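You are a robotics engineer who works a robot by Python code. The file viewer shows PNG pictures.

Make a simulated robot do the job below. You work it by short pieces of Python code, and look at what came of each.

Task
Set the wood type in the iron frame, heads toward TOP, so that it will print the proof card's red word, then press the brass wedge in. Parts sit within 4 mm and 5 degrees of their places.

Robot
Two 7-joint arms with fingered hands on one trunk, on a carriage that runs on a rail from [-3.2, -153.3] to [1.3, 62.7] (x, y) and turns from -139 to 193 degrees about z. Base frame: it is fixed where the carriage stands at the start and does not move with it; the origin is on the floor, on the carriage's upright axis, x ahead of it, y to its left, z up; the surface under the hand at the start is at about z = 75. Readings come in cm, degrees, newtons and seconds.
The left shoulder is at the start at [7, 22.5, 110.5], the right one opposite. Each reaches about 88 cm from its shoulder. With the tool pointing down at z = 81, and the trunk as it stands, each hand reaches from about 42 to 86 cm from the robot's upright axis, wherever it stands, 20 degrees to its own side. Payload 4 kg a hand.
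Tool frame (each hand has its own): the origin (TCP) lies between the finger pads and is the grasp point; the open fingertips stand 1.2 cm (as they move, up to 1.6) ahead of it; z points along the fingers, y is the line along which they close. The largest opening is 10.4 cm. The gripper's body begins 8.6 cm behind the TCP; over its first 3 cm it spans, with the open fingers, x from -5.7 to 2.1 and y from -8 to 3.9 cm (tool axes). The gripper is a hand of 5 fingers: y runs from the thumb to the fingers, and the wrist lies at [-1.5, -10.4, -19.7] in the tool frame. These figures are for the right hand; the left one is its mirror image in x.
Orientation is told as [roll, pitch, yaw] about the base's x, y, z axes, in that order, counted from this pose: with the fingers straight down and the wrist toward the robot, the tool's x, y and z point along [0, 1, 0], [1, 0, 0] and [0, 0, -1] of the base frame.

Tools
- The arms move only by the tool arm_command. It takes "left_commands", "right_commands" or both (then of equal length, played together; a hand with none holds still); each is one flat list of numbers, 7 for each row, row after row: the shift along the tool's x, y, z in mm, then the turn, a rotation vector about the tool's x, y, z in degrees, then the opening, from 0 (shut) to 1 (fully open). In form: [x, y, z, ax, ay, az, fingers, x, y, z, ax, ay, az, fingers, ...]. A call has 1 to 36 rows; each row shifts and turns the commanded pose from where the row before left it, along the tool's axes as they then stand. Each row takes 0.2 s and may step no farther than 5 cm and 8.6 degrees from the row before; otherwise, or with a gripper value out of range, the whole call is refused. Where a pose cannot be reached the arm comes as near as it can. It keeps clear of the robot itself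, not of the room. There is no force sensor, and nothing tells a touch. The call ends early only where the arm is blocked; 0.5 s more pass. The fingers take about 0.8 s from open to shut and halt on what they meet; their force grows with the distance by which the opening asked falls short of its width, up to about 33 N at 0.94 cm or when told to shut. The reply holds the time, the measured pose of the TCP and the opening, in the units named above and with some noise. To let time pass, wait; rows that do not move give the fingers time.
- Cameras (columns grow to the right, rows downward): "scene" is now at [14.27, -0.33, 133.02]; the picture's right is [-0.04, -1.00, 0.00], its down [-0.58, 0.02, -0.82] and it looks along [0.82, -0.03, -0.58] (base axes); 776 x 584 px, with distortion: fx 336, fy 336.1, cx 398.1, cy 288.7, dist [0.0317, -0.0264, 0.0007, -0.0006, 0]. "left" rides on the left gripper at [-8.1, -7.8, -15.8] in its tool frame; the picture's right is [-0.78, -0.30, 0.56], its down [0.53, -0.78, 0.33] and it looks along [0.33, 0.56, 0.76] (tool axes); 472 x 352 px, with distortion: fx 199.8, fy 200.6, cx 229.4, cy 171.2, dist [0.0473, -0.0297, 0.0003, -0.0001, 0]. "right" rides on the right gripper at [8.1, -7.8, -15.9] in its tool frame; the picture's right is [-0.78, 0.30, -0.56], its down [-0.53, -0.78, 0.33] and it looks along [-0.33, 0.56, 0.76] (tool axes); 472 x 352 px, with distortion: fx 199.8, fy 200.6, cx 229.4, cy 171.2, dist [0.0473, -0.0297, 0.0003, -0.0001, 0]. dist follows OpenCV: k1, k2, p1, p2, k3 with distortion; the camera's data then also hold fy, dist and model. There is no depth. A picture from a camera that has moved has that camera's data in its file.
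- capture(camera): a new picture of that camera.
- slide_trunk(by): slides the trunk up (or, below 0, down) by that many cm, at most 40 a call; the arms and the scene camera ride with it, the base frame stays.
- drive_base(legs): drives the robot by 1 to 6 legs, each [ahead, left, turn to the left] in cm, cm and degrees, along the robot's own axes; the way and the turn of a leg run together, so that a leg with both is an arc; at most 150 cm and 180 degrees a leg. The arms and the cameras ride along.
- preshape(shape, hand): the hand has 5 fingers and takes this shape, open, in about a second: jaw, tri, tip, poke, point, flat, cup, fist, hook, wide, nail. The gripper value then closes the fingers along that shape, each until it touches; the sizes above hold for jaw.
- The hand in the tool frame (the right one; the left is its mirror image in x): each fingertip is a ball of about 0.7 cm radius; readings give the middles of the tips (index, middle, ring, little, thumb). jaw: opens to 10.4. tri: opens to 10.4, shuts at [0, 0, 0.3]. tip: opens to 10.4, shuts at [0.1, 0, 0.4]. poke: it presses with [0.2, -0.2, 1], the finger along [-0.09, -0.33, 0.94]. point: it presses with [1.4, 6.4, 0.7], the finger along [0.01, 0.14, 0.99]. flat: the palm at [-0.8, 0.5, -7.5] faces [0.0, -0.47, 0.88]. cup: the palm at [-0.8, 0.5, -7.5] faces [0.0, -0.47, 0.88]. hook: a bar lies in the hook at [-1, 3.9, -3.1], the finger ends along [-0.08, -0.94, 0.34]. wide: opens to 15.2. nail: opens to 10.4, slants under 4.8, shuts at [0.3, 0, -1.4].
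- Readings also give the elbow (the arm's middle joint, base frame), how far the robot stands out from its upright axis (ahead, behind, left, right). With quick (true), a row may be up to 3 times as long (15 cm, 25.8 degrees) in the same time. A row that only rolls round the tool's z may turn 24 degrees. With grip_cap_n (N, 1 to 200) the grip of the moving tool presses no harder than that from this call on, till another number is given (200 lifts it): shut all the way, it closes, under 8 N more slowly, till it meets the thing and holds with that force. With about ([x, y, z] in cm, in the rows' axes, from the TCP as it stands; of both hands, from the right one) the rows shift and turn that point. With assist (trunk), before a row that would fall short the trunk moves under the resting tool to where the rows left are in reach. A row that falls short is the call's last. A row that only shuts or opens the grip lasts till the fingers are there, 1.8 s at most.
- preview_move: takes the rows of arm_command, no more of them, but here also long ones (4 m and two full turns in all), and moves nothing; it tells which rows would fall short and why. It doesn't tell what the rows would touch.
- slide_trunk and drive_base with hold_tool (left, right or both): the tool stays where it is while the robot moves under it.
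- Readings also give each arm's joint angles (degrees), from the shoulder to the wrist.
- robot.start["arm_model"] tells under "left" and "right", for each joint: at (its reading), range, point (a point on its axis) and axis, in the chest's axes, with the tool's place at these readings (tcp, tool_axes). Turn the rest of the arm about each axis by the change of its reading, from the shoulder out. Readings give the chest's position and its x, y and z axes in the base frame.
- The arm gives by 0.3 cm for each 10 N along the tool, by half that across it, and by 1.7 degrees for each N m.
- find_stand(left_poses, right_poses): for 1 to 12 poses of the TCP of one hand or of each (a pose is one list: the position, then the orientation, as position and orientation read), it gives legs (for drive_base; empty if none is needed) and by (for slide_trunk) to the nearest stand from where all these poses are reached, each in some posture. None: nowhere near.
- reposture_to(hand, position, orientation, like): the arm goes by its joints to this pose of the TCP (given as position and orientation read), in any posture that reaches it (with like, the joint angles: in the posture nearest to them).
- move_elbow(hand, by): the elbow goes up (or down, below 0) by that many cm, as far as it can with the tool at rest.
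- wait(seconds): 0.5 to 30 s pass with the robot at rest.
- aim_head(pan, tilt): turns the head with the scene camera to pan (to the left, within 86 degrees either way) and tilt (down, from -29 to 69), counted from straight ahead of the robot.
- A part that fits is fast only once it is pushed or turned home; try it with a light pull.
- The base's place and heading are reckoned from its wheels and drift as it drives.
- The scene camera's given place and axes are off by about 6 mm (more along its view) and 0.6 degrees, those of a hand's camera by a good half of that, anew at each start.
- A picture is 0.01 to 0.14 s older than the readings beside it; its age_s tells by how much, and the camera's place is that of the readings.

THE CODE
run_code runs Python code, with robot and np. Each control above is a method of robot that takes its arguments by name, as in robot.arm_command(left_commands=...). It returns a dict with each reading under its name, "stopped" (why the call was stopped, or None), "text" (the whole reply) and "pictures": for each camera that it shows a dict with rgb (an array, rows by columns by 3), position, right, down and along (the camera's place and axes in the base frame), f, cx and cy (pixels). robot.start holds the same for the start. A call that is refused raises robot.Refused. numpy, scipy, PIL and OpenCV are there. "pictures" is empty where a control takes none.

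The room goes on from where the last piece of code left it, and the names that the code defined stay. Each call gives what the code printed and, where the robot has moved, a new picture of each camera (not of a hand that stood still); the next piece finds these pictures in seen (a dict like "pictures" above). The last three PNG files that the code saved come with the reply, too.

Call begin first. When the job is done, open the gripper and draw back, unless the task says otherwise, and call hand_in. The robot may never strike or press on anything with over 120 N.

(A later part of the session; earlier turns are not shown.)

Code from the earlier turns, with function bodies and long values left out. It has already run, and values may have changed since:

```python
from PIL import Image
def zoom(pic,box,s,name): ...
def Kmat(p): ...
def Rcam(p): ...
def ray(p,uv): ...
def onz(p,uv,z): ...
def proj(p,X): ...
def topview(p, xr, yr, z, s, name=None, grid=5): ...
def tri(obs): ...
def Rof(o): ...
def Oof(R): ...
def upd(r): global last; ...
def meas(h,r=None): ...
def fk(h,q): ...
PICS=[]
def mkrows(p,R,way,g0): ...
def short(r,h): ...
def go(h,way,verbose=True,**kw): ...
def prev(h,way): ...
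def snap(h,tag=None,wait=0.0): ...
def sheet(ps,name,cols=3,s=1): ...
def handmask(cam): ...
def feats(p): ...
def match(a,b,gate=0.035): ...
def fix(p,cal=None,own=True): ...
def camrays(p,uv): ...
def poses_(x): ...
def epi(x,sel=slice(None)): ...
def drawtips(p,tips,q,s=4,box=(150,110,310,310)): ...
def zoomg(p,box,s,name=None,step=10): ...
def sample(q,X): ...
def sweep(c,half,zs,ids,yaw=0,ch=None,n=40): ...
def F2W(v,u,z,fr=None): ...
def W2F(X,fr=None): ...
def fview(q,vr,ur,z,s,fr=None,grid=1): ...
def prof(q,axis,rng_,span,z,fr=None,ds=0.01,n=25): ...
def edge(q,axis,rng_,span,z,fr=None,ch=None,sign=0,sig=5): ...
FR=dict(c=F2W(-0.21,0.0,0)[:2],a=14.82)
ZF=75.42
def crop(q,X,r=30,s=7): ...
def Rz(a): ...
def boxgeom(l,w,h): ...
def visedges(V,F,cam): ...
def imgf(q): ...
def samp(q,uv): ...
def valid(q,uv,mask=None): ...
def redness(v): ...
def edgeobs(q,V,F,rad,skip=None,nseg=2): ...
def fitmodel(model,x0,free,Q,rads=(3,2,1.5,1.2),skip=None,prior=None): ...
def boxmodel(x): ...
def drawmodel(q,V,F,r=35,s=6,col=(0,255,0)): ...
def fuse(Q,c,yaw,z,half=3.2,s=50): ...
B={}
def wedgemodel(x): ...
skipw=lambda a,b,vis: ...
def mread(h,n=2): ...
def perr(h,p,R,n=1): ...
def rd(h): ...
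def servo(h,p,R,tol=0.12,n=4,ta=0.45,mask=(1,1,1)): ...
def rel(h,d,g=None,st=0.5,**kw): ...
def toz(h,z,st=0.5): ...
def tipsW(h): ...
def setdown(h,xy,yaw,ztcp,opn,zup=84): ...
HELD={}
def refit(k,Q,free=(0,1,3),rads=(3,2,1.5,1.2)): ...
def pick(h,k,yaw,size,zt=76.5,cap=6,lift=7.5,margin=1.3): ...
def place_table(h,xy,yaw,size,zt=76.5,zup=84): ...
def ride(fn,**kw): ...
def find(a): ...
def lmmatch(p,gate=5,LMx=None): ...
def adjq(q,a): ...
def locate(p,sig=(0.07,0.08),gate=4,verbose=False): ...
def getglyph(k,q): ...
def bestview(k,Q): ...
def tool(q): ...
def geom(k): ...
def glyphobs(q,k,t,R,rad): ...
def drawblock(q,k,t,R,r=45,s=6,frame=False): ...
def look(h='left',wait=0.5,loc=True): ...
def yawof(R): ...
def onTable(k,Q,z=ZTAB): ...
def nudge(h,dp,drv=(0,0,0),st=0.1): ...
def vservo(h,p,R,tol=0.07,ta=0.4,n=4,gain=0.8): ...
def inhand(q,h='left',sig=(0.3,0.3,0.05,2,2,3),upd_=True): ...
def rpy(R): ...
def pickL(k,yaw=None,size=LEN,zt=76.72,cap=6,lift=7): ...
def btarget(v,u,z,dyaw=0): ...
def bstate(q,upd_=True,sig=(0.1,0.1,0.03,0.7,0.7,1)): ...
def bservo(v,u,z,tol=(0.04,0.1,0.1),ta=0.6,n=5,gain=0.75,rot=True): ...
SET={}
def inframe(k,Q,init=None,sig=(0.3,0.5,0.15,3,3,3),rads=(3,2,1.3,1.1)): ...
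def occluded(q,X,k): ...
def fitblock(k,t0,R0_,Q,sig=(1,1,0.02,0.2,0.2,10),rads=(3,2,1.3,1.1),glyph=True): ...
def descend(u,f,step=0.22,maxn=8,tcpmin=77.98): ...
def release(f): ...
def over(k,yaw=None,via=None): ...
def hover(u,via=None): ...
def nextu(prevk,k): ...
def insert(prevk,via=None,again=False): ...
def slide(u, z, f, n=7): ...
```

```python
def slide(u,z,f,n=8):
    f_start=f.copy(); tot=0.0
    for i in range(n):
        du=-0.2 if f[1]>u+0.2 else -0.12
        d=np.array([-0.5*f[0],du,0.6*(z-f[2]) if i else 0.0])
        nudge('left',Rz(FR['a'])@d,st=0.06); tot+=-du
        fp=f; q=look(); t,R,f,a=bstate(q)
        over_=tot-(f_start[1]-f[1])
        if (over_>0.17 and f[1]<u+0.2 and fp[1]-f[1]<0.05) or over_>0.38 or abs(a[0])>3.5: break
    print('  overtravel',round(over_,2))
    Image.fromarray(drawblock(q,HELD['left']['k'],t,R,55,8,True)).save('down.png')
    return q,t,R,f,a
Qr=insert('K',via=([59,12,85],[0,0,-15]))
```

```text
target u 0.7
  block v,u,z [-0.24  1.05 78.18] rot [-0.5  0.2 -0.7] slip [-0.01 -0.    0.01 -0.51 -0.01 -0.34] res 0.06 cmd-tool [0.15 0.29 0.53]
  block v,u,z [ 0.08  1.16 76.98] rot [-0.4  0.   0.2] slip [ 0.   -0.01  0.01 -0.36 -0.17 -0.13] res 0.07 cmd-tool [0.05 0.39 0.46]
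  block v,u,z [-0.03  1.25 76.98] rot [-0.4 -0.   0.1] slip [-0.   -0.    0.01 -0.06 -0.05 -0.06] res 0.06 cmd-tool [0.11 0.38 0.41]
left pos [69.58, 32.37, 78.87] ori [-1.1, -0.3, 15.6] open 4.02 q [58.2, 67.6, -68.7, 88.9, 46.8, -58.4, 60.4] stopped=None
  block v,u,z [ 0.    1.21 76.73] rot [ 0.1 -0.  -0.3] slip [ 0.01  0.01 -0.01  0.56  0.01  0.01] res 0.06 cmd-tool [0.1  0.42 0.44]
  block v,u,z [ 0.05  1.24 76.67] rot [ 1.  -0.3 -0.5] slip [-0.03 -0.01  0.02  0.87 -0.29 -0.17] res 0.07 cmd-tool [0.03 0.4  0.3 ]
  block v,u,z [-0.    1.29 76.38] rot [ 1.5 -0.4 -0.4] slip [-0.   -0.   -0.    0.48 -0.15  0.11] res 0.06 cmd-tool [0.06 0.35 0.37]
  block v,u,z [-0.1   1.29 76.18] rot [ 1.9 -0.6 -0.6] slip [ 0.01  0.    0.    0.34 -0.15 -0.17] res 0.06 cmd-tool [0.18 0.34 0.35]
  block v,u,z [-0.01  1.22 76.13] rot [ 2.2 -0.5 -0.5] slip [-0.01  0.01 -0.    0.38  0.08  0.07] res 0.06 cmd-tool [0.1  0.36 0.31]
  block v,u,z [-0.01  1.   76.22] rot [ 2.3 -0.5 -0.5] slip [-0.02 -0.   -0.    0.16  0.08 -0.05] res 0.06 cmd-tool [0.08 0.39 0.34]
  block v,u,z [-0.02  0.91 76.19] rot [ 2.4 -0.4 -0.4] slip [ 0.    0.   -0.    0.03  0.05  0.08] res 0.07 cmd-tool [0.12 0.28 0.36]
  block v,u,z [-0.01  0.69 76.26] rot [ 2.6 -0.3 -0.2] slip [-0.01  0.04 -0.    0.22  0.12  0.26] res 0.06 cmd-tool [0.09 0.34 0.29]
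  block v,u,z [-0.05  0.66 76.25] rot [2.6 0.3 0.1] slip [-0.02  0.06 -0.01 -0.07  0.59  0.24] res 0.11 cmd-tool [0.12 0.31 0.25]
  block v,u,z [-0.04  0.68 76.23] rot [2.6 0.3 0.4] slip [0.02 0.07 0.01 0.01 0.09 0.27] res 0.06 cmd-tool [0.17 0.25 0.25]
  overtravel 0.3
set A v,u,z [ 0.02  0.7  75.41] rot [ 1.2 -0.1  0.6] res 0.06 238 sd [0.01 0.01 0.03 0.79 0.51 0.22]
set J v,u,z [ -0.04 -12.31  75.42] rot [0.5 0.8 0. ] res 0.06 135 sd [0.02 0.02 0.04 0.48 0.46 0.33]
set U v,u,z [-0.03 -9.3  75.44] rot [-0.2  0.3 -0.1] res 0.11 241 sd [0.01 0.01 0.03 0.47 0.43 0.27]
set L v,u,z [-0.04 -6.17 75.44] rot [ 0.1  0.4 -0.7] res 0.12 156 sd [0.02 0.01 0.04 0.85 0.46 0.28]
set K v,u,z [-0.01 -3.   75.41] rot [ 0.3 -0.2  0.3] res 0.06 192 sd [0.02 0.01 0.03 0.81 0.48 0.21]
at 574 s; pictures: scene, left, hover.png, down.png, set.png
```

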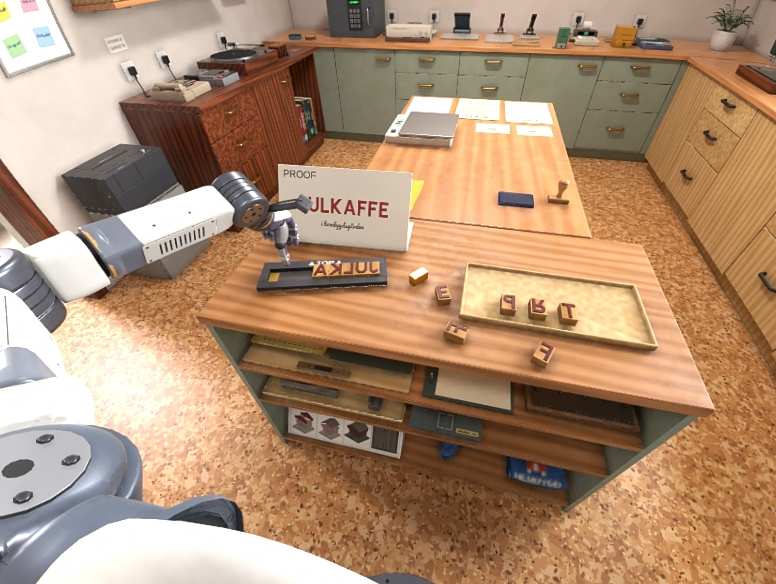

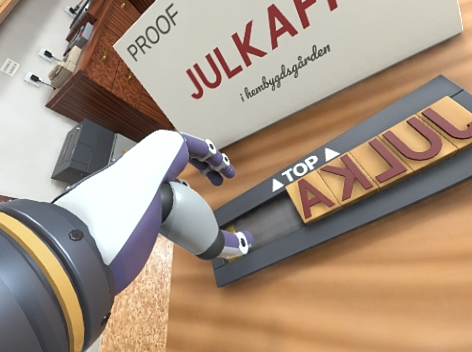

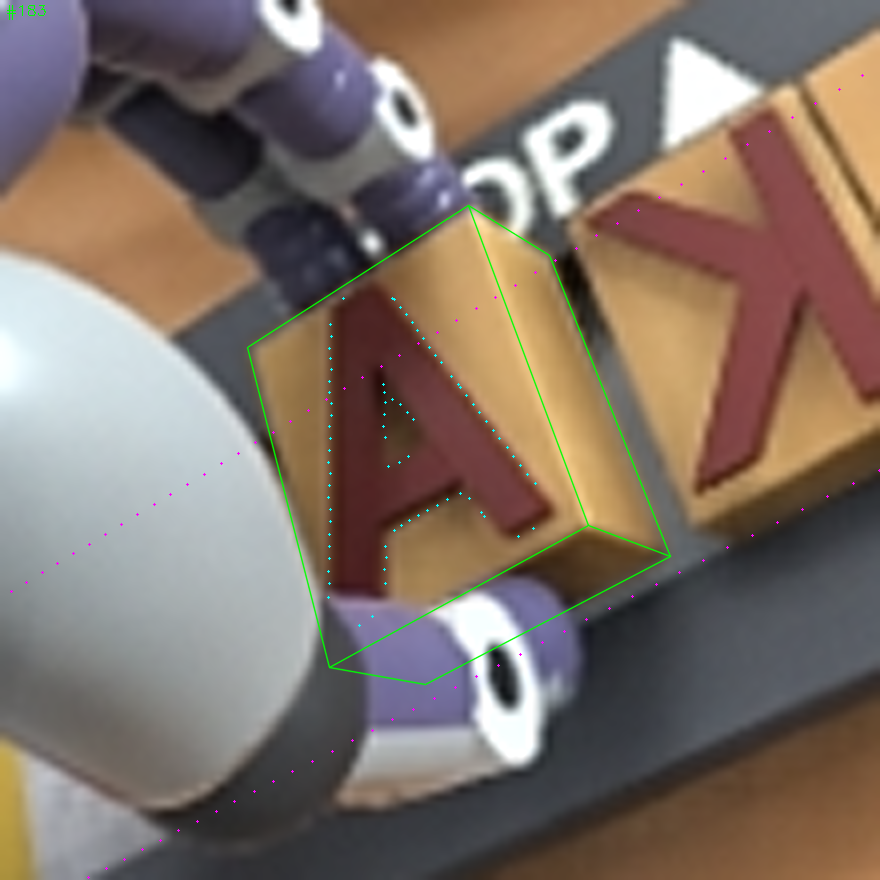

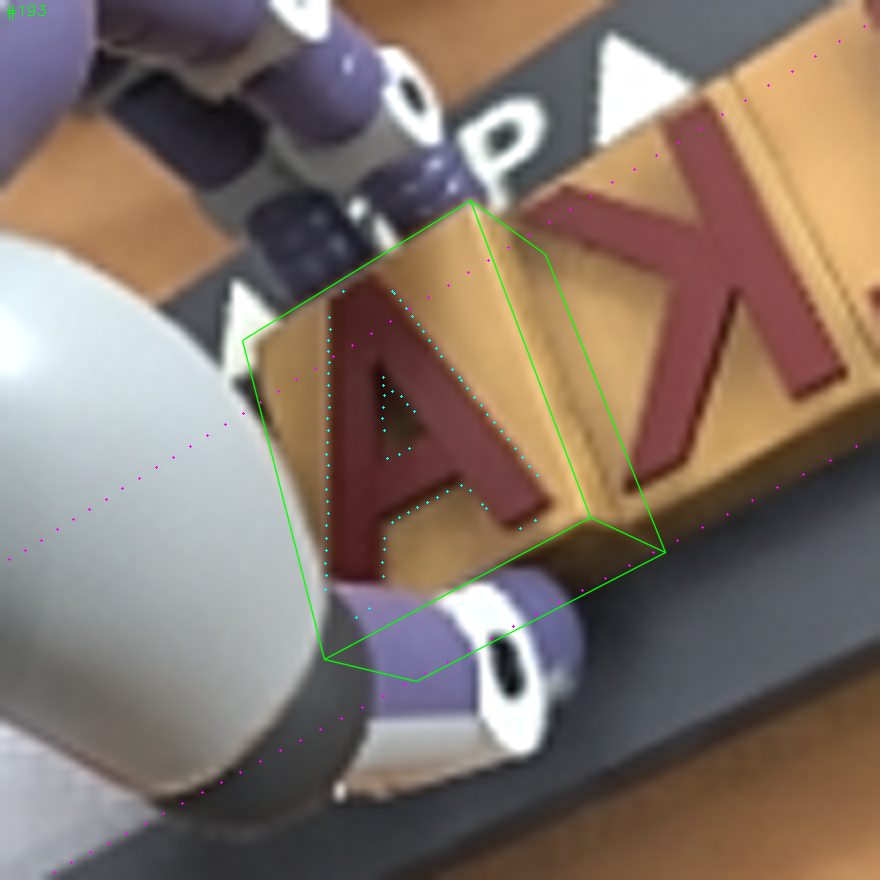

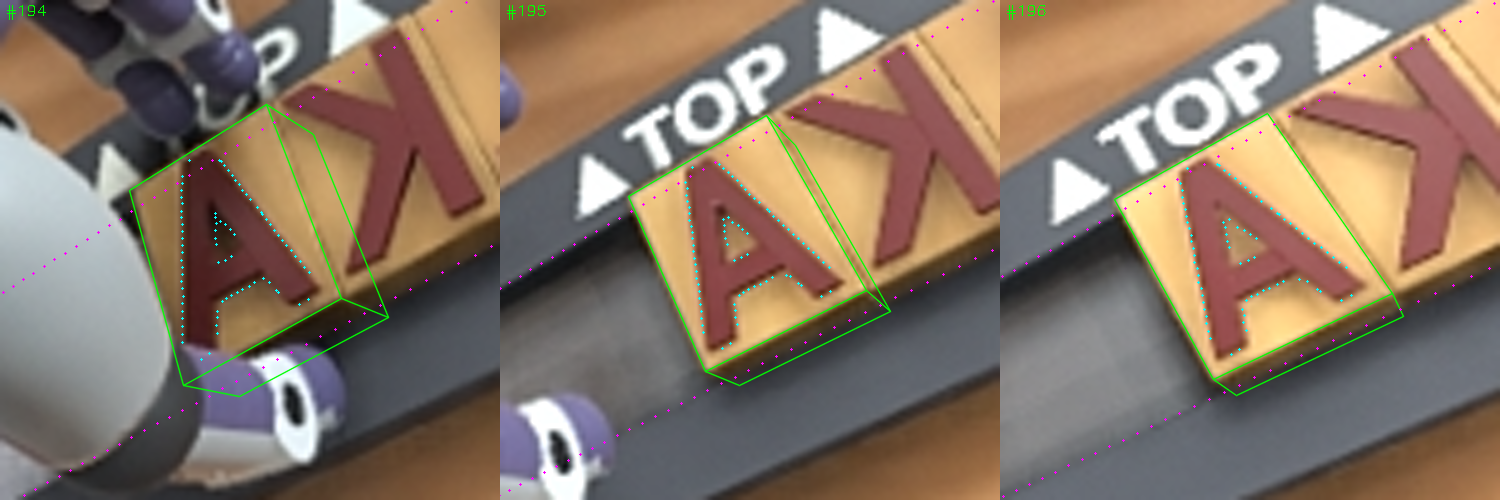

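```python
over('F2',via=([58,10,86],[0,0,-10])); pickL('F2',zt=76.88);
```

```text
left pos [55.34, -19.72, 83.63] ori [-0.3, 0.1, -25.1] open 5.84 q [69.8, 12.4, -77.8, 91.4, 37.4, -80.7, 64.2] stopped=None err [-0.41 -0.3  -0.37] [-0.2  0.2 -0.2]
table F2 [ 55.68 -19.42  74.82 -24.59] {'x': array([-0.07, -0.03, -0.  ,  0.05,  0.  ,  0.29]), 'res': 0.08, 'n': 89, 'sd': array([0.01, 0.01, 0.02, 0.2 , 0.2 , 0.57])}
vservo 4 [-0.04  0.04  0.01] [ 0.2 -0.2  0. ]
table F2 [ 55.65 -19.38  74.82 -24.04] {'x': array([-0.04,  0.02, -0.  ,  0.04, -0.01,  0.55]), 'res': 0.1, 'n': 73, 'sd': array([0.02, 0.01, 0.02, 0.19, 0.2 , 0.31])}
closed 4.05 [[-0.99, 2.59, 0.41], [0.89, 2.68, 0.29], [2.5, -0.56, -6.52], [3.71, -0.6, -6.93], [-0.01, -2.9, 0.23]]
closed {'x': array([-0.11,  0.08, -0.  ,  0.74, -0.42,  0.68]), 'res': 0.11, 'n': 73, 'sd': array([0.02, 0.02, 0.03, 0.49, 0.73, 0.37])}
lifted {'x': array([ 0.02,  0.  , -0.02, -1.65,  0.19, -0.  ]), 'res': 0.11, 'n': 71, 'sd': array([0.03, 0.02, 0.04, 0.54, 0.77, 0.34])} t [ 0.04 -0.19  2.18] rpy [ -0.9  -0.2 -23.4] 3.97
at 598 s; pictures: scene, left, pick.png
```

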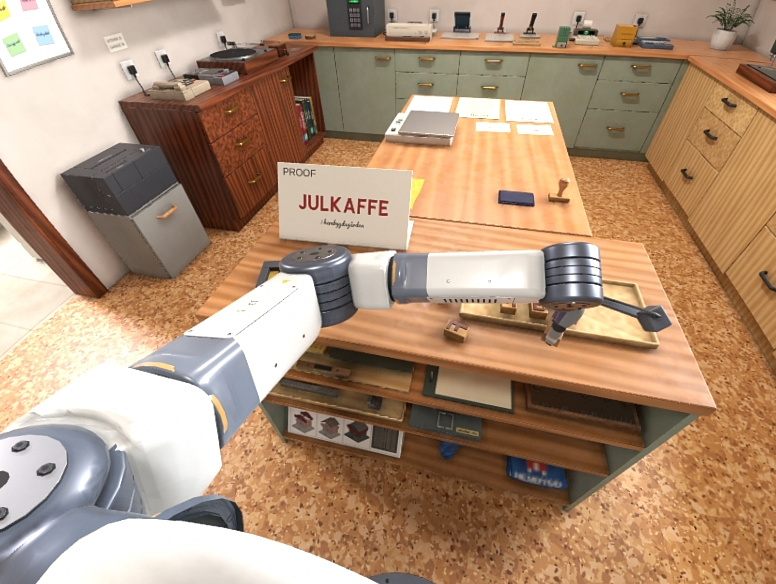

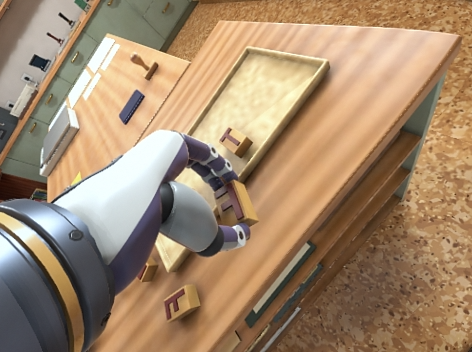

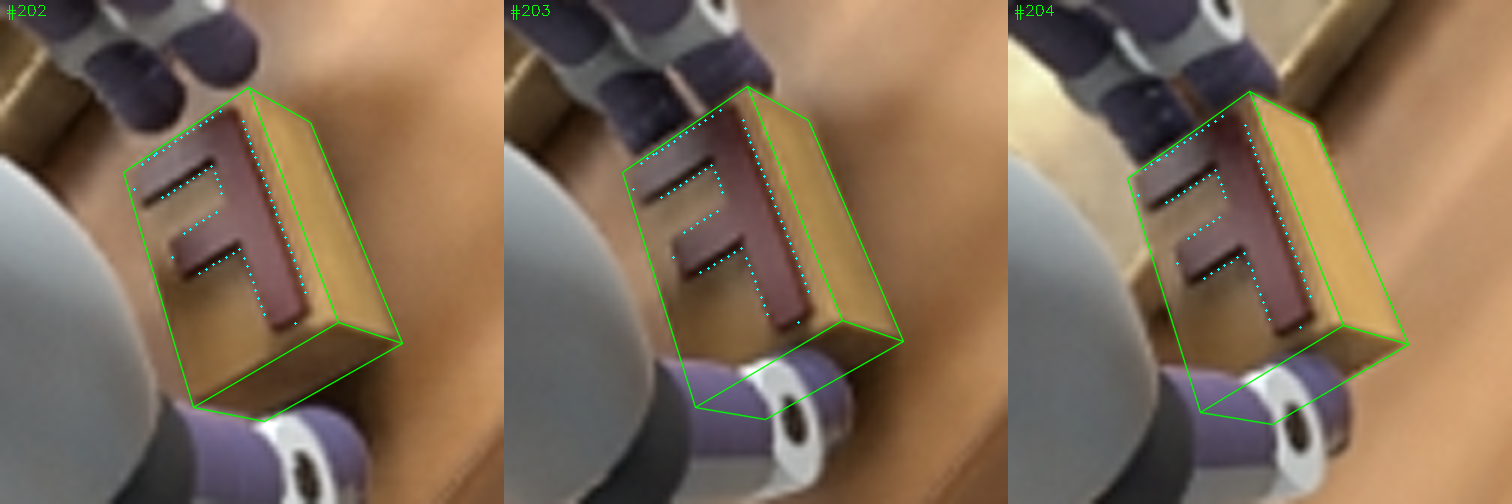

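```python
print([q['adj'].round(2) for q in PICS[-3:]])
Qr=insert('A',via=([59,12,85],[0,0,0]))
```

```text
[array([ 0.1 , -0.07, -0.15, -0.02, -0.04, -0.12]), array([ 0.15, -0.08, -0.06, -0.01, -0.01, -0.11]), array([ 0.12,  0.09,  0.01,  0.08, -0.02, -0.06])]
target u 4.02
  block v,u,z [-0.3   4.43 78.32] rot [ 1.2  0.6 -1. ] slip [ 0.    0.02 -0.    1.14  0.25 -0.7 ] res 0.07 cmd-tool [0.21 0.31 0.38]
  block v,u,z [ 0.17  4.71 76.89] rot [ 0.3 -0.  -0.4] slip [ 0.01  0.   -0.    0.35 -0.14 -0.2 ] res 0.06 cmd-tool [0.07 0.19 0.38]
  block v,u,z [ 0.08  4.7  76.87] rot [0.1 0.1 0.2] slip [ 0.    0.01 -0.01  0.25  0.05  0.06] res 0.06 cmd-tool [0.08 0.15 0.4 ]
  block v,u,z [-0.11  4.63 76.87] rot [-0.1 -0.3 -0.6] slip [-0.08  0.03 -0.   -0.2  -0.37 -0.82] res 0.06 cmd-tool [0.14 0.21 0.42]
  block v,u,z [-0.05  4.59 76.95] rot [-0.5 -0.7  0.1] slip [ 0.04 -0.03 -0.   -0.4  -0.41  0.68] res 0.06 cmd-tool [0.19 0.23 0.35]
  block v,u,z [ 0.04  4.59 76.93] rot [-0.8 -0.3  0.8] slip [ 0.03 -0.01 -0.01 -0.29 -0.04  0.68] res 0.06 cmd-tool [0.16 0.21 0.34]
left pos [68.81, 35.62, 79.19] ori [-0.4, 0.5, 14.7] open 4.06 q [55.5, 70.9, -65.1, 88.3, 50.5, -56.9, 54.4] stopped=None
  block v,u,z [ 0.02  4.4  76.7 ] rot [-1.1 -0.5  0.2] slip [-0.02  0.01 -0.01 -0.33 -0.21 -0.55] res 0.06 cmd-tool [0.1  0.35 0.34]
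  block v,u,z [ 0.    4.52 76.46] rot [-0.6 -0.2  0.4] slip [-0.01  0.01 -0.    0.45  0.26  0.14] res 0.06 cmd-tool [0.1  0.31 0.36]
  block v,u,z [-0.06  4.53 76.28] rot [-0.5 -0.3  0.1] slip [ 0.   -0.    0.01  0.09 -0.05 -0.22] res 0.06 cmd-tool [0.17 0.32 0.33]
  block v,u,z [-0.09  4.53 76.07] rot [-0.2 -0.   0.1] slip [-0.01 -0.    0.01  0.36  0.23 -0.08] res 0.06 cmd-tool [0.2  0.33 0.33]
  block v,u,z [-0.08  4.45 75.86] rot [ 0.5  0.4 -0.8] slip [ 0.01 -0.01  0.01  0.65  0.49 -0.81] res 0.06 cmd-tool [0.19 0.41 0.33]
  block v,u,z [-0.01  4.31 76.  ] rot [1.  0.5 0.1] slip [-0.02 -0.05 -0.    0.51  0.02  0.84] res 0.06 cmd-tool [0.17 0.3  0.31]
  block v,u,z [-0.02  4.23 76.  ] rot [1.3 0.6 0. ] slip [-0.03  0.01  0.    0.27  0.13 -0.04] res 0.07 cmd-tool [0.17 0.2  0.26]
  block v,u,z [-0.02  4.03 76.02] rot [1.5 0.6 0.2] slip [0.02 0.04 0.   0.19 0.03 0.16] res 0.06 cmd-tool [0.2  0.25 0.19]
  block v,u,z [-0.01  4.04 75.95] rot [1.5 0.7 0.1] slip [ 0.01  0.03  0.    0.09  0.05 -0.08] res 0.06 cmd-tool [0.23 0.16 0.21]
  overtravel 0.31
set F2 v,u,z [-0.05  4.03 75.4 ] rot [1.3 0.8 0.8] res 0.06 234 sd [0.01 0.01 0.03 0.82 0.53 0.27]
set J v,u,z [ -0.03 -12.33  75.41] rot [0.3 0.6 0.2] res 0.06 57 sd [0.02 0.03 0.05 0.65 0.64 0.51]
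set U v,u,z [-0.04 -9.29 75.47] rot [-0.   0.5 -0.2] res 0.11 191 sd [0.02 0.02 0.03 0.37 0.44 0.29]
set L v,u,z [-0.06 -6.21 75.47] rot [-0.5  0.7 -0.6] res 0.14 161 sd [0.02 0.02 0.04 0.75 0.41 0.28]
set K v,u,z [-0.03 -3.   75.46] rot [ 0.2 -0.3  0.3] res 0.11 198 sd [0.02 0.01 0.03 0.71 0.45 0.2 ]
set A v,u,z [ 0.01  0.65 75.43] rot [0.1 0.1 0.2] res 0.06 178 sd [0.02 0.01 0.03 0.81 0.49 0.23]
at 632 s; pictures: scene, left, hover.png, down.png, set.png
```

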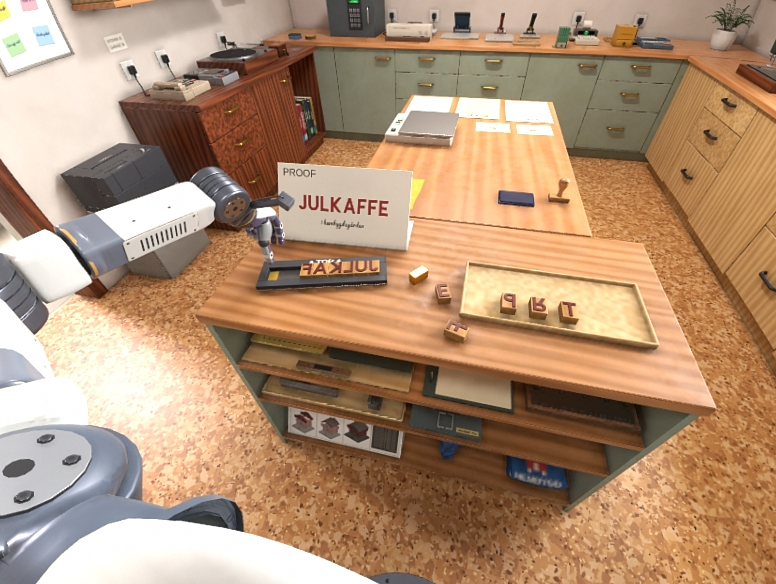

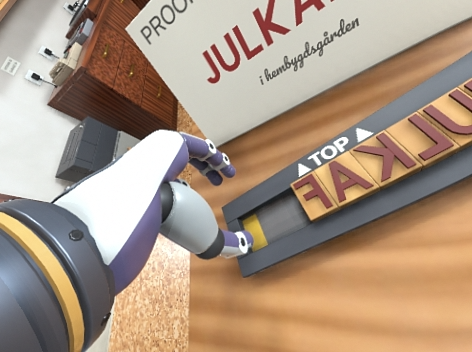

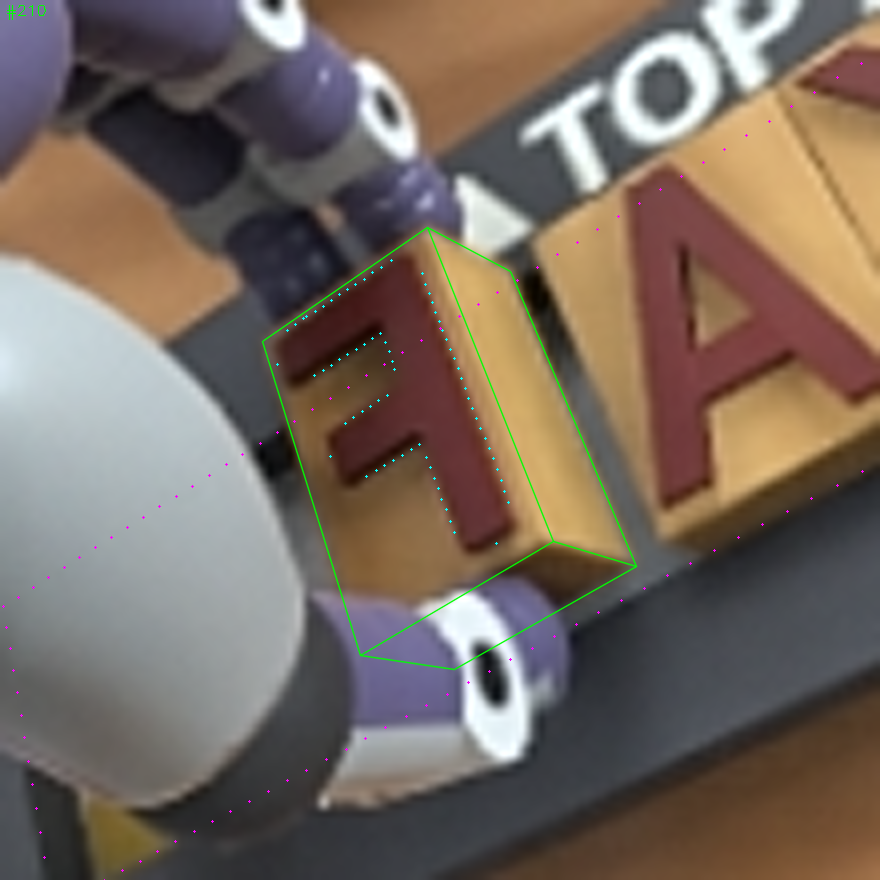

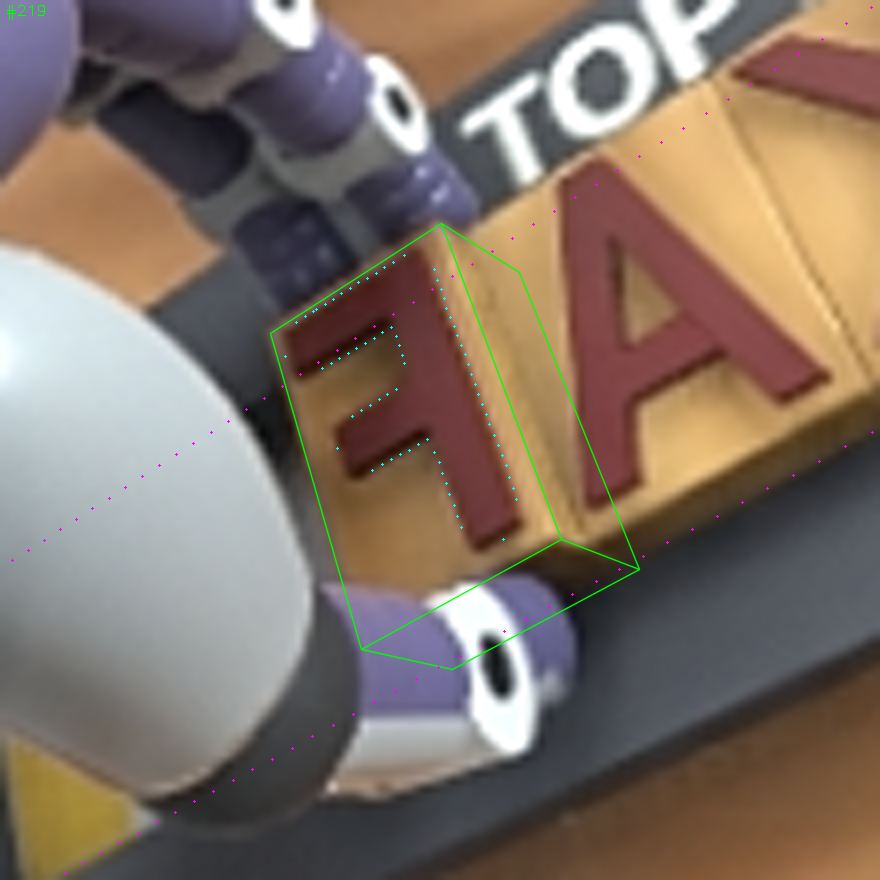

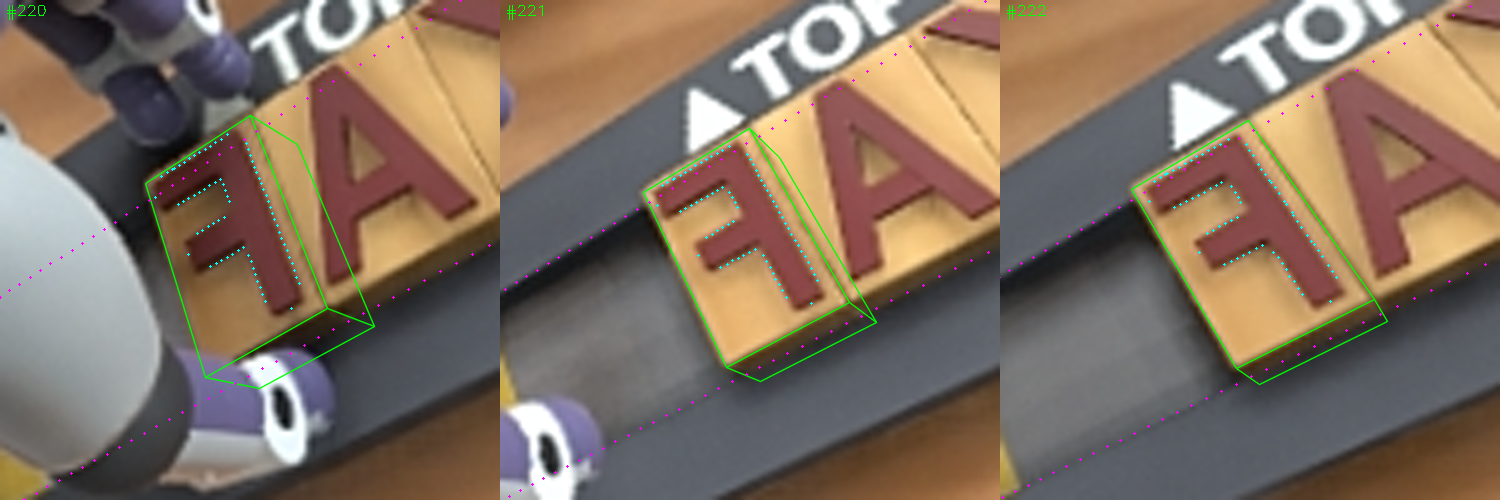

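```python
x=B['F1']
for yaw in(x[3],x[3]-90):
    print(yaw,prev('left',[([58,15,86],[0,0,20]),([x[0],x[1],84],[0,0,yaw]),([x[0],x[1],76.5],[0,0,yaw])]).split('\n')[0])
print(prev('left',[([58,15,86],[0,0,0]),([57,18,84],[0,0,-70]),([57,18,76.5],[0,0,-70])]).split('\n')[0])
print(prev('left',[([58,15,86],[0,0,0]),([68.1,1.5,84],[0,0,-73.5]),([68.1,1.5,76.5],[0,0,-73.5]),([68.1,1.5,84],[0,0,-73.5]),([57,26,84],[0,0,60]),([57,26,76.5],[0,0,60])]).split('\n')[0])
```

```text
72.1875620903236 every row is in reach
-17.812437909676405 every row is in reach
every row is in reach
every row is in reach
at 632 s; pictures: scene
```

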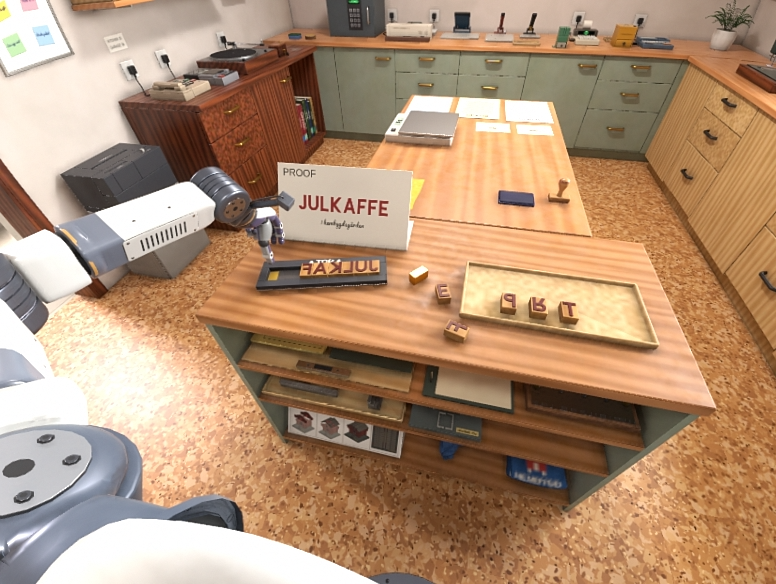

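```python
over('F1',via=([58,15,86],[0,0,20])); pickL('F1',zt=76.88);
```

```text
left pos [57.72, -2.61, 83.82] ori [0.2, 0.0, 72.2] open 5.89 q [86.0, 14.8, -95.4, 81.6, 69.3, -115.8, 149.4] stopped=None err [-0.11 -0.23 -0.18] [0.1 0.2 0. ]
table F1 [57.82 -2.37 74.82 72.46] {'x': array([ 0.01,  0.01, -0.  ,  0.06, -0.05,  0.28]), 'res': 0.06, 'n': 93, 'sd': array([0.01, 0.01, 0.02, 0.2 , 0.19, 0.49])}
vservo 2 [-0.03 -0.   -0.07] [ 0.1 -0.2  0.1]
table F1 [57.8  -2.4  74.82 71.72] {'x': array([-0.04, -0.  , -0.  ,  0.12, -0.02, -0.74]), 'res': 0.06, 'n': 74, 'sd': array([0.01, 0.01, 0.02, 0.19, 0.19, 0.36])}
closed 3.97 [[-0.93, 2.63, 0.38], [0.93, 2.73, 0.39], [2.54, -0.64, -6.55], [3.57, -0.69, -7.02], [-0.01, -3.01, 0.23]]
closed {'x': array([-0.11,  0.06, -0.  ,  0.95, -0.2 , -1.24]), 'res': 0.06, 'n': 76, 'sd': array([0.02, 0.02, 0.03, 0.42, 0.61, 0.33])}
lifted {'x': array([-0.02,  0.01, -0.  , -0.25, -0.73, -0.3 ]), 'res': 0.06, 'n': 76, 'sd': array([0.02, 0.02, 0.04, 0.46, 0.74, 0.39])} t [ 0.09 -0.22  2.08] rpy [ 0.5 -1.  70.1] 3.95
at 651 s; pictures: scene, left, pick.png
```

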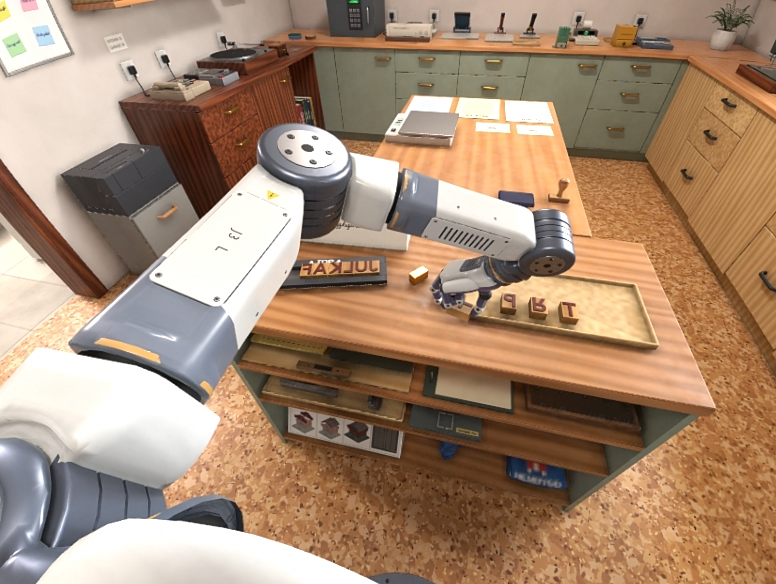

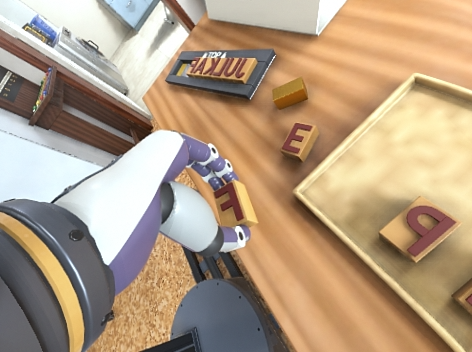

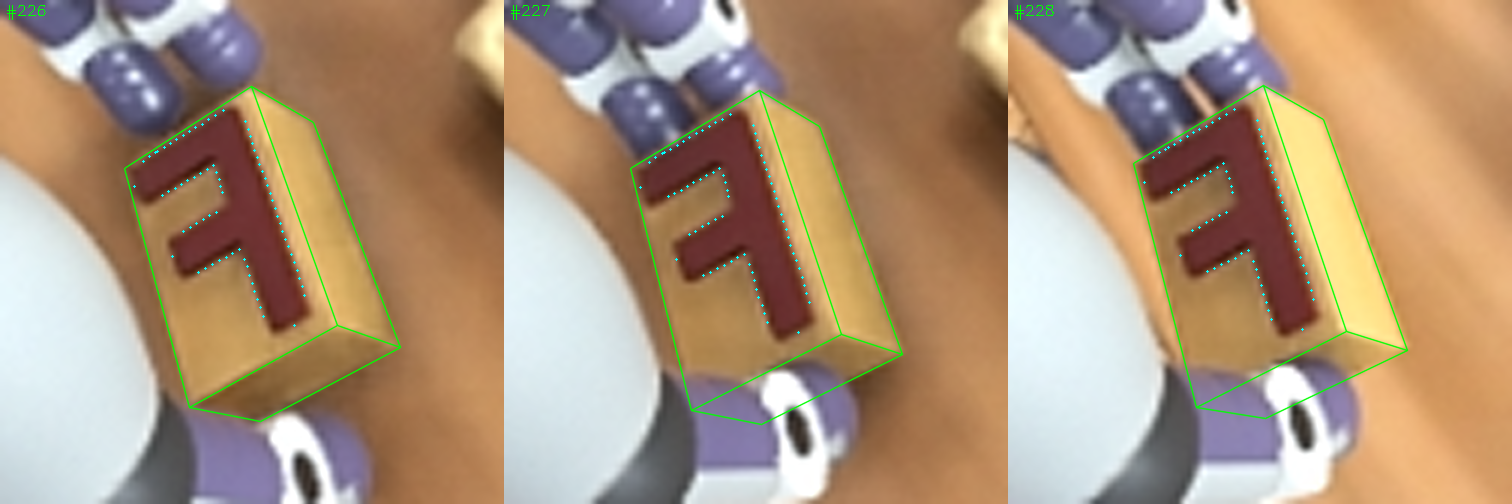

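```python
def release(f):
    k=HELD['left']['k']
    go('left',[(None,None,0.47),(None,None,0.52),(None,None,0.52)],verbose=False)
    qa=look(); HELD.pop('left')
    rel('left',[0,0,1.5],st=0.3); rel('left',[0,0,2],0.56,st=0.7)
    rel('left',Rz(FR['a'])@[0,3,0.5],st=1.5); qb=look()
    rel('left',Rz(FR['a'])@[1,2,2],st=1.5); qc=look()
    t,R=inframe(k,[qa,qb,qc],[f[0],f[1],ZF])
    for j in SET:
        if j!=k and abs(SET[j][1]-f[1])<11:
            inframe(j,[qb,qc],sig=(0.2,0.2,0.05,1,1,2),rads=(2,1.3,1.1))
    sheet([drawblock(q,k,t,R,50,5,True) for q in(qa,qb,qc)],'set.png',3)
    return qa,qb,qc
Qr=insert('F2',via=([59,15,85],[0,0,25]))
```

```text
target u 6.91
  block v,u,z [-0.08  7.27 78.54] rot [-0.2  0.4 -0.2] slip [ 0.   -0.02  0.   -0.04  0.1   0.15] res 0.06 cmd-tool [0.01 0.23 0.16]
  block v,u,z [ 0.06  7.36 76.81] rot [-0.3 -0.2  0.5] slip [ 0.   -0.    0.   -0.02 -0.12  0.19] res 0.05 cmd-tool [-0.07  0.34  0.25]
  block v,u,z [ 0.08  7.5  76.89] rot [ 0.5 -0.2 -0.1] slip [ 0.    0.01 -0.    0.26 -0.03 -0.09] res 0.06 cmd-tool [-0.1   0.3   0.22]
  block v,u,z [-0.16  7.59 76.9 ] rot [ 0.1  0.4 -0.1] slip [-0.01 -0.    0.    0.03  0.08  0.07] res 0.06 cmd-tool [0.09 0.26 0.22]
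  block v,u,z [-0.04  7.47 76.88] rot [ 1.4  0.1 -0.6] slip [ 0.   -0.03 -0.    1.37  0.27 -0.55] res 0.06 cmd-tool [0.04 0.33 0.23]
  block v,u,z [-0.02  7.58 76.87] rot [ 1.4  0.2 -0.1] slip [ 0.01  0.   -0.    0.43  0.03  0.  ] res 0.05 cmd-tool [0.06 0.27 0.26]
  block v,u,z [ 0.07  7.5  76.86] rot [0.3 0.2 1. ] slip [-0.01 -0.03 -0.   -0.08 -0.08  1.08] res 0.06 cmd-tool [-0.02  0.25  0.28]
  block v,u,z [-0.01  7.52 76.86] rot [ 0.3 -0.2  0.1] slip [ 0.01  0.02  0.    0.04  0.11 -0.34] res 0.06 cmd-tool [0.03 0.27 0.3 ]
left pos [68.07, 38.36, 78.99] ori [-2.3, 0.5, 16.8] open 3.77 q [97.9, 73.9, -120.5, 87.8, 59.3, -42.7, 63.7] stopped=None
  block v,u,z [-0.04  7.41 76.74] rot [ 0.3 -0.2  0. ] slip [ 0.   -0.    0.    0.02 -0.04 -0.1 ] res 0.06 cmd-tool [0.05 0.33 0.2 ]
  block v,u,z [-0.06  7.55 76.5 ] rot [ 0.4  0.5 -0.5] slip [ 0.    0.04  0.01  0.05  0.7  -0.53] res 0.06 cmd-tool [0.1  0.25 0.23]
  block v,u,z [ 0.03  7.56 76.28] rot [ 0.6  0.7 -0.6] slip [-0.    0.    0.    0.23  0.2  -0.14] res 0.06 cmd-tool [0.07 0.17 0.23]
  block v,u,z [-0.06  7.44 76.08] rot [ 0.5  0.9 -0.3] slip [ 0.01 -0.01  0.01 -0.1   0.26  0.31] res 0.06 cmd-tool [0.14 0.22 0.22]
  block v,u,z [-0.08  7.35 75.99] rot [ 0.9  1.  -0.3] slip [-0.01  0.    0.    0.32  0.27  0.  ] res 0.06 cmd-tool [0.14 0.31 0.21]
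  block v,u,z [ 0.01  7.14 76.06] rot [ 0.9  1.2 -0.1] slip [-0.   -0.    0.    0.02  0.06  0.2 ] res 0.06 cmd-tool [0.08 0.3  0.27]
  block v,u,z [ 0.01  7.02 76.05] rot [0.7 1.1 0.4] slip [-0.01  0.05  0.   -0.23 -0.15  0.45] res 0.06 cmd-tool [0.09 0.26 0.28]
  block v,u,z [ 0.02  6.96 76.07] rot [1.  0.8 0.2] slip [ 0.    0.01  0.01  0.34 -0.25 -0.16] res 0.06 cmd-tool [0.09 0.23 0.26]
  block v,u,z [ 0.01  6.97 76.04] rot [1.3 0.6 0.2] slip [-0.01  0.03  0.01  0.28 -0.22 -0.04] res 0.06 cmd-tool [0.11 0.14 0.29]
  overtravel 0.26
set F1 v,u,z [-0.06  6.92 75.41] rot [1.1 0.9 0.7] res 0.06 244 sd [0.02 0.01 0.03 0.78 0.59 0.28]
set K v,u,z [-0.04 -3.01 75.49] rot [-0.4 -0.1  0.2] res 0.1 201 sd [0.02 0.01 0.04 0.66 0.47 0.2 ]
set A v,u,z [ 0.    0.66 75.44] rot [ 0.4 -0.   0.3] res 0.07 180 sd [0.02 0.01 0.04 0.77 0.54 0.22]
set F2 v,u,z [-0.03  3.96 75.38] rot [-0.   0.3  0.5] res 0.06 165 sd [0.02 0.01 0.04 0.88 0.59 0.32]
at 686 s; pictures: scene, left, hover.png, down.png, set.png
```

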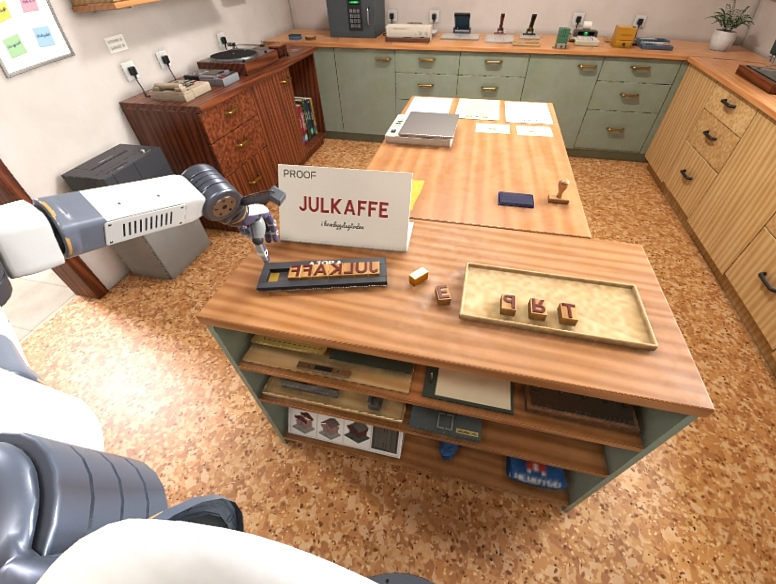

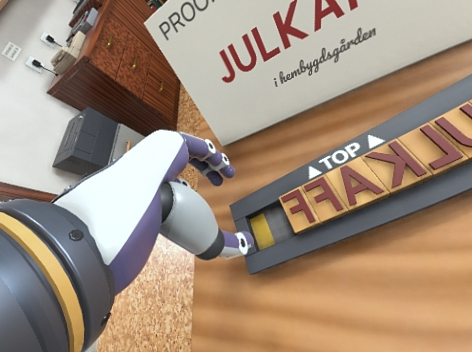

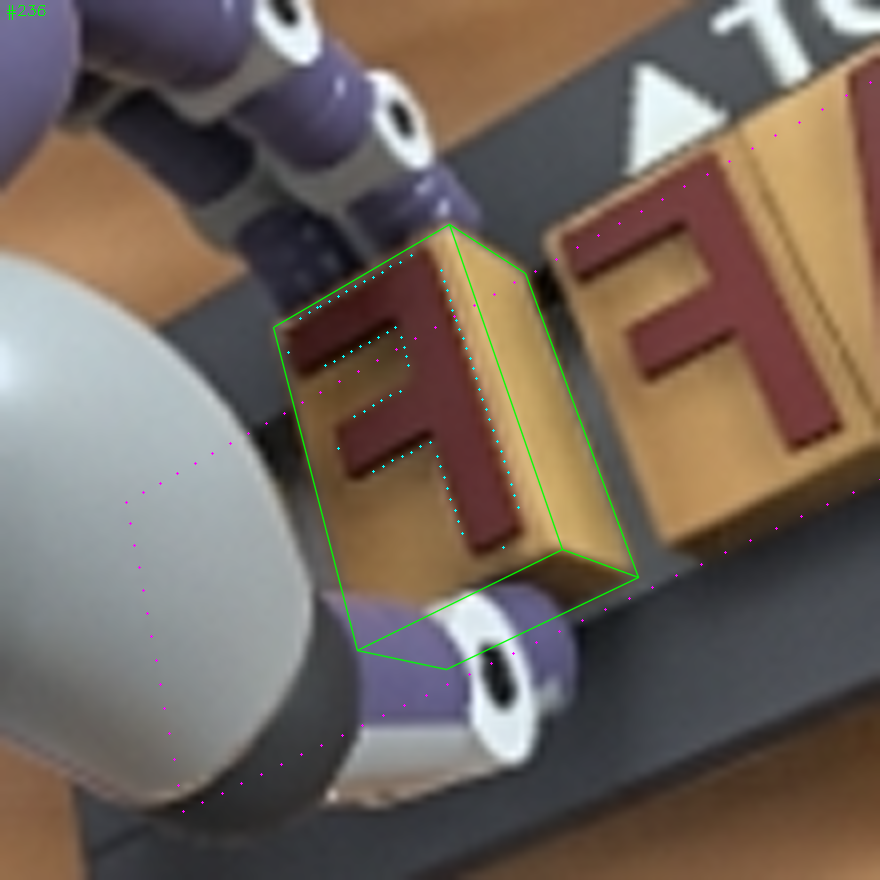

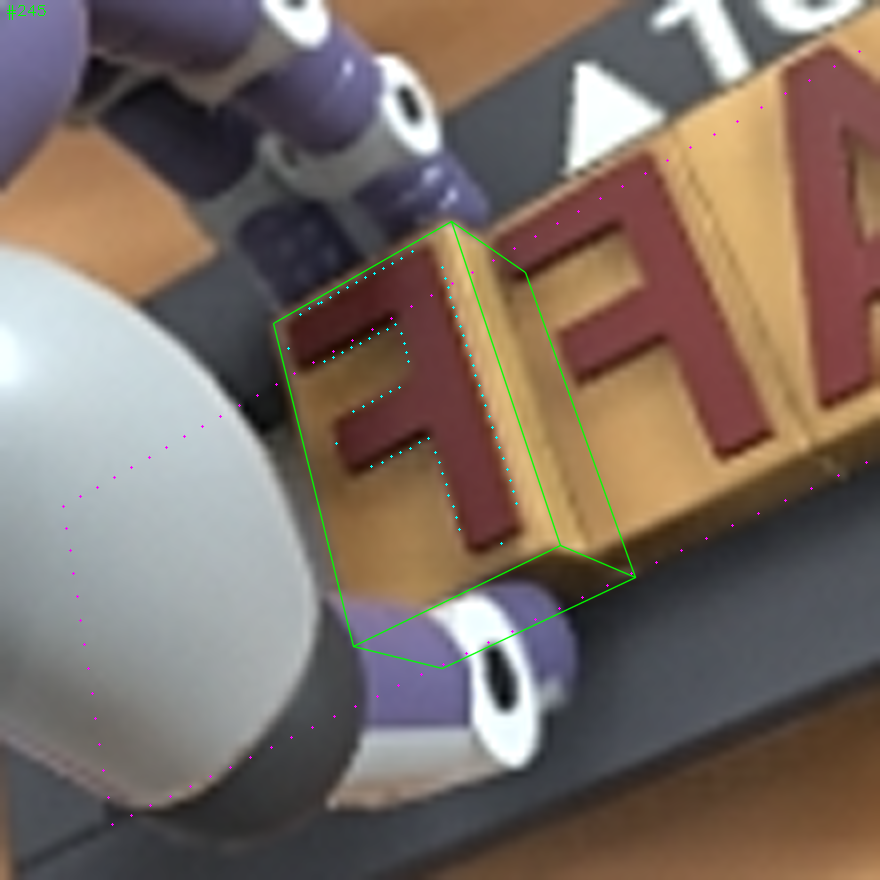

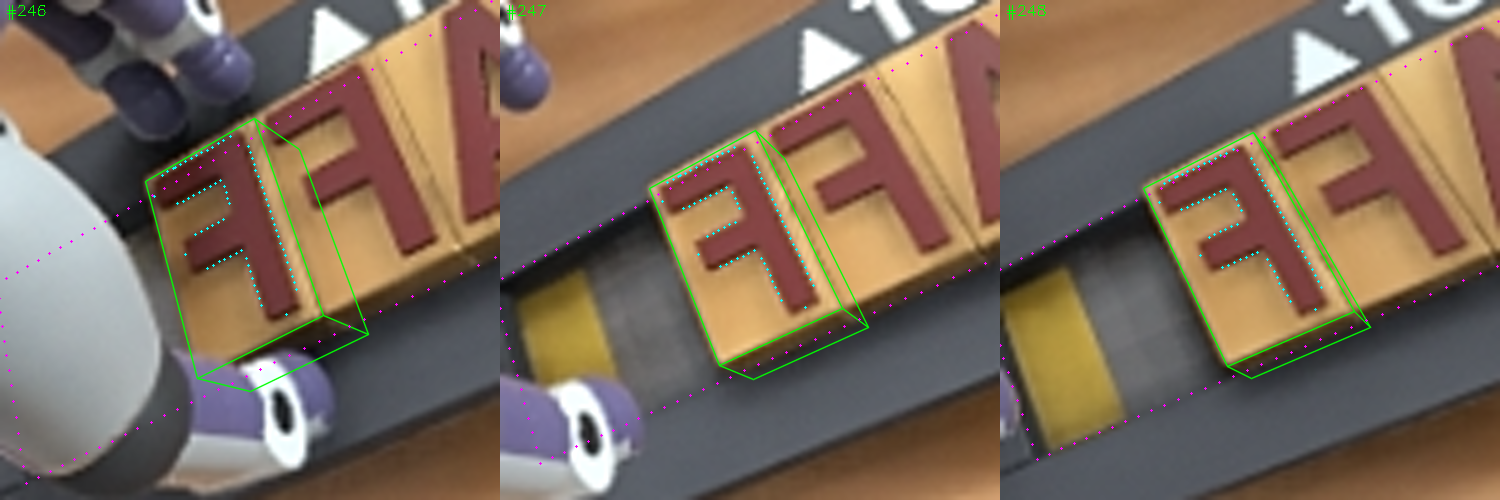

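```python
yaw=B['E'][3]-270
over('E',yaw=yaw,via=([60,15,86],[0,0,-20]))
yaw=(B['E'][3]+90+180)%360-180; print(yaw)
pickL('E',yaw=yaw,size=2.87,zt=76.65);
```

```text
left pos [67.91, 1.37, 83.79] ori [-0.4, -0.1, -73.8] open 5.84 q [89.1, 38.9, -101.8, 71.9, 116.4, -46.8, -39.1] stopped=None err [-0.21 -0.16 -0.21] [-0.2  0.4 -0.2]
table E [  68.11    1.53   74.82 -162.95] {'x': array([ 0.01, -0.  , -0.  ,  0.  , -0.01,  0.61]), 'res': 0.05, 'n': 98, 'sd': array([0.01, 0.01, 0.02, 0.2 , 0.19, 0.49])}
-72.9489418537056
vservo 2 [ 0.01 -0.05  0.04] [0.2 0.4 0.2]
table E [  68.12    1.51   74.82 -163.43] {'x': array([ 0.  ,  0.02,  0.  , -0.04, -0.04, -0.48]), 'res': 0.06, 'n': 89, 'sd': array([0.01, 0.01, 0.02, 0.2 , 0.19, 0.35])}
closed 2.23 [[-0.92, 1.83, 0.41], [0.83, 1.76, 0.46], [2.5, -0.62, -6.49], [3.72, -0.6, -7.02], [0.03, -2.3, 0.35]]
closed {'x': array([-0.02, -0.12, -0.  , -0.45, -0.2 ,  0.18]), 'res': 0.06, 'n': 87, 'sd': array([0.02, 0.02, 0.03, 0.64, 0.48, 0.44])}
lifted {'x': array([ 0.04,  0.01, -0.03, -0.26,  0.22,  1.19]), 'res': 0.07, 'n': 87, 'sd': array([0.02, 0.02, 0.04, 0.57, 0.51, 0.38])} t [-0.03 -0.18  1.9 ] rpy [  -0.7    0.  -162.1] 2.21
at 707 s; pictures: scene, left, pick.png
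```

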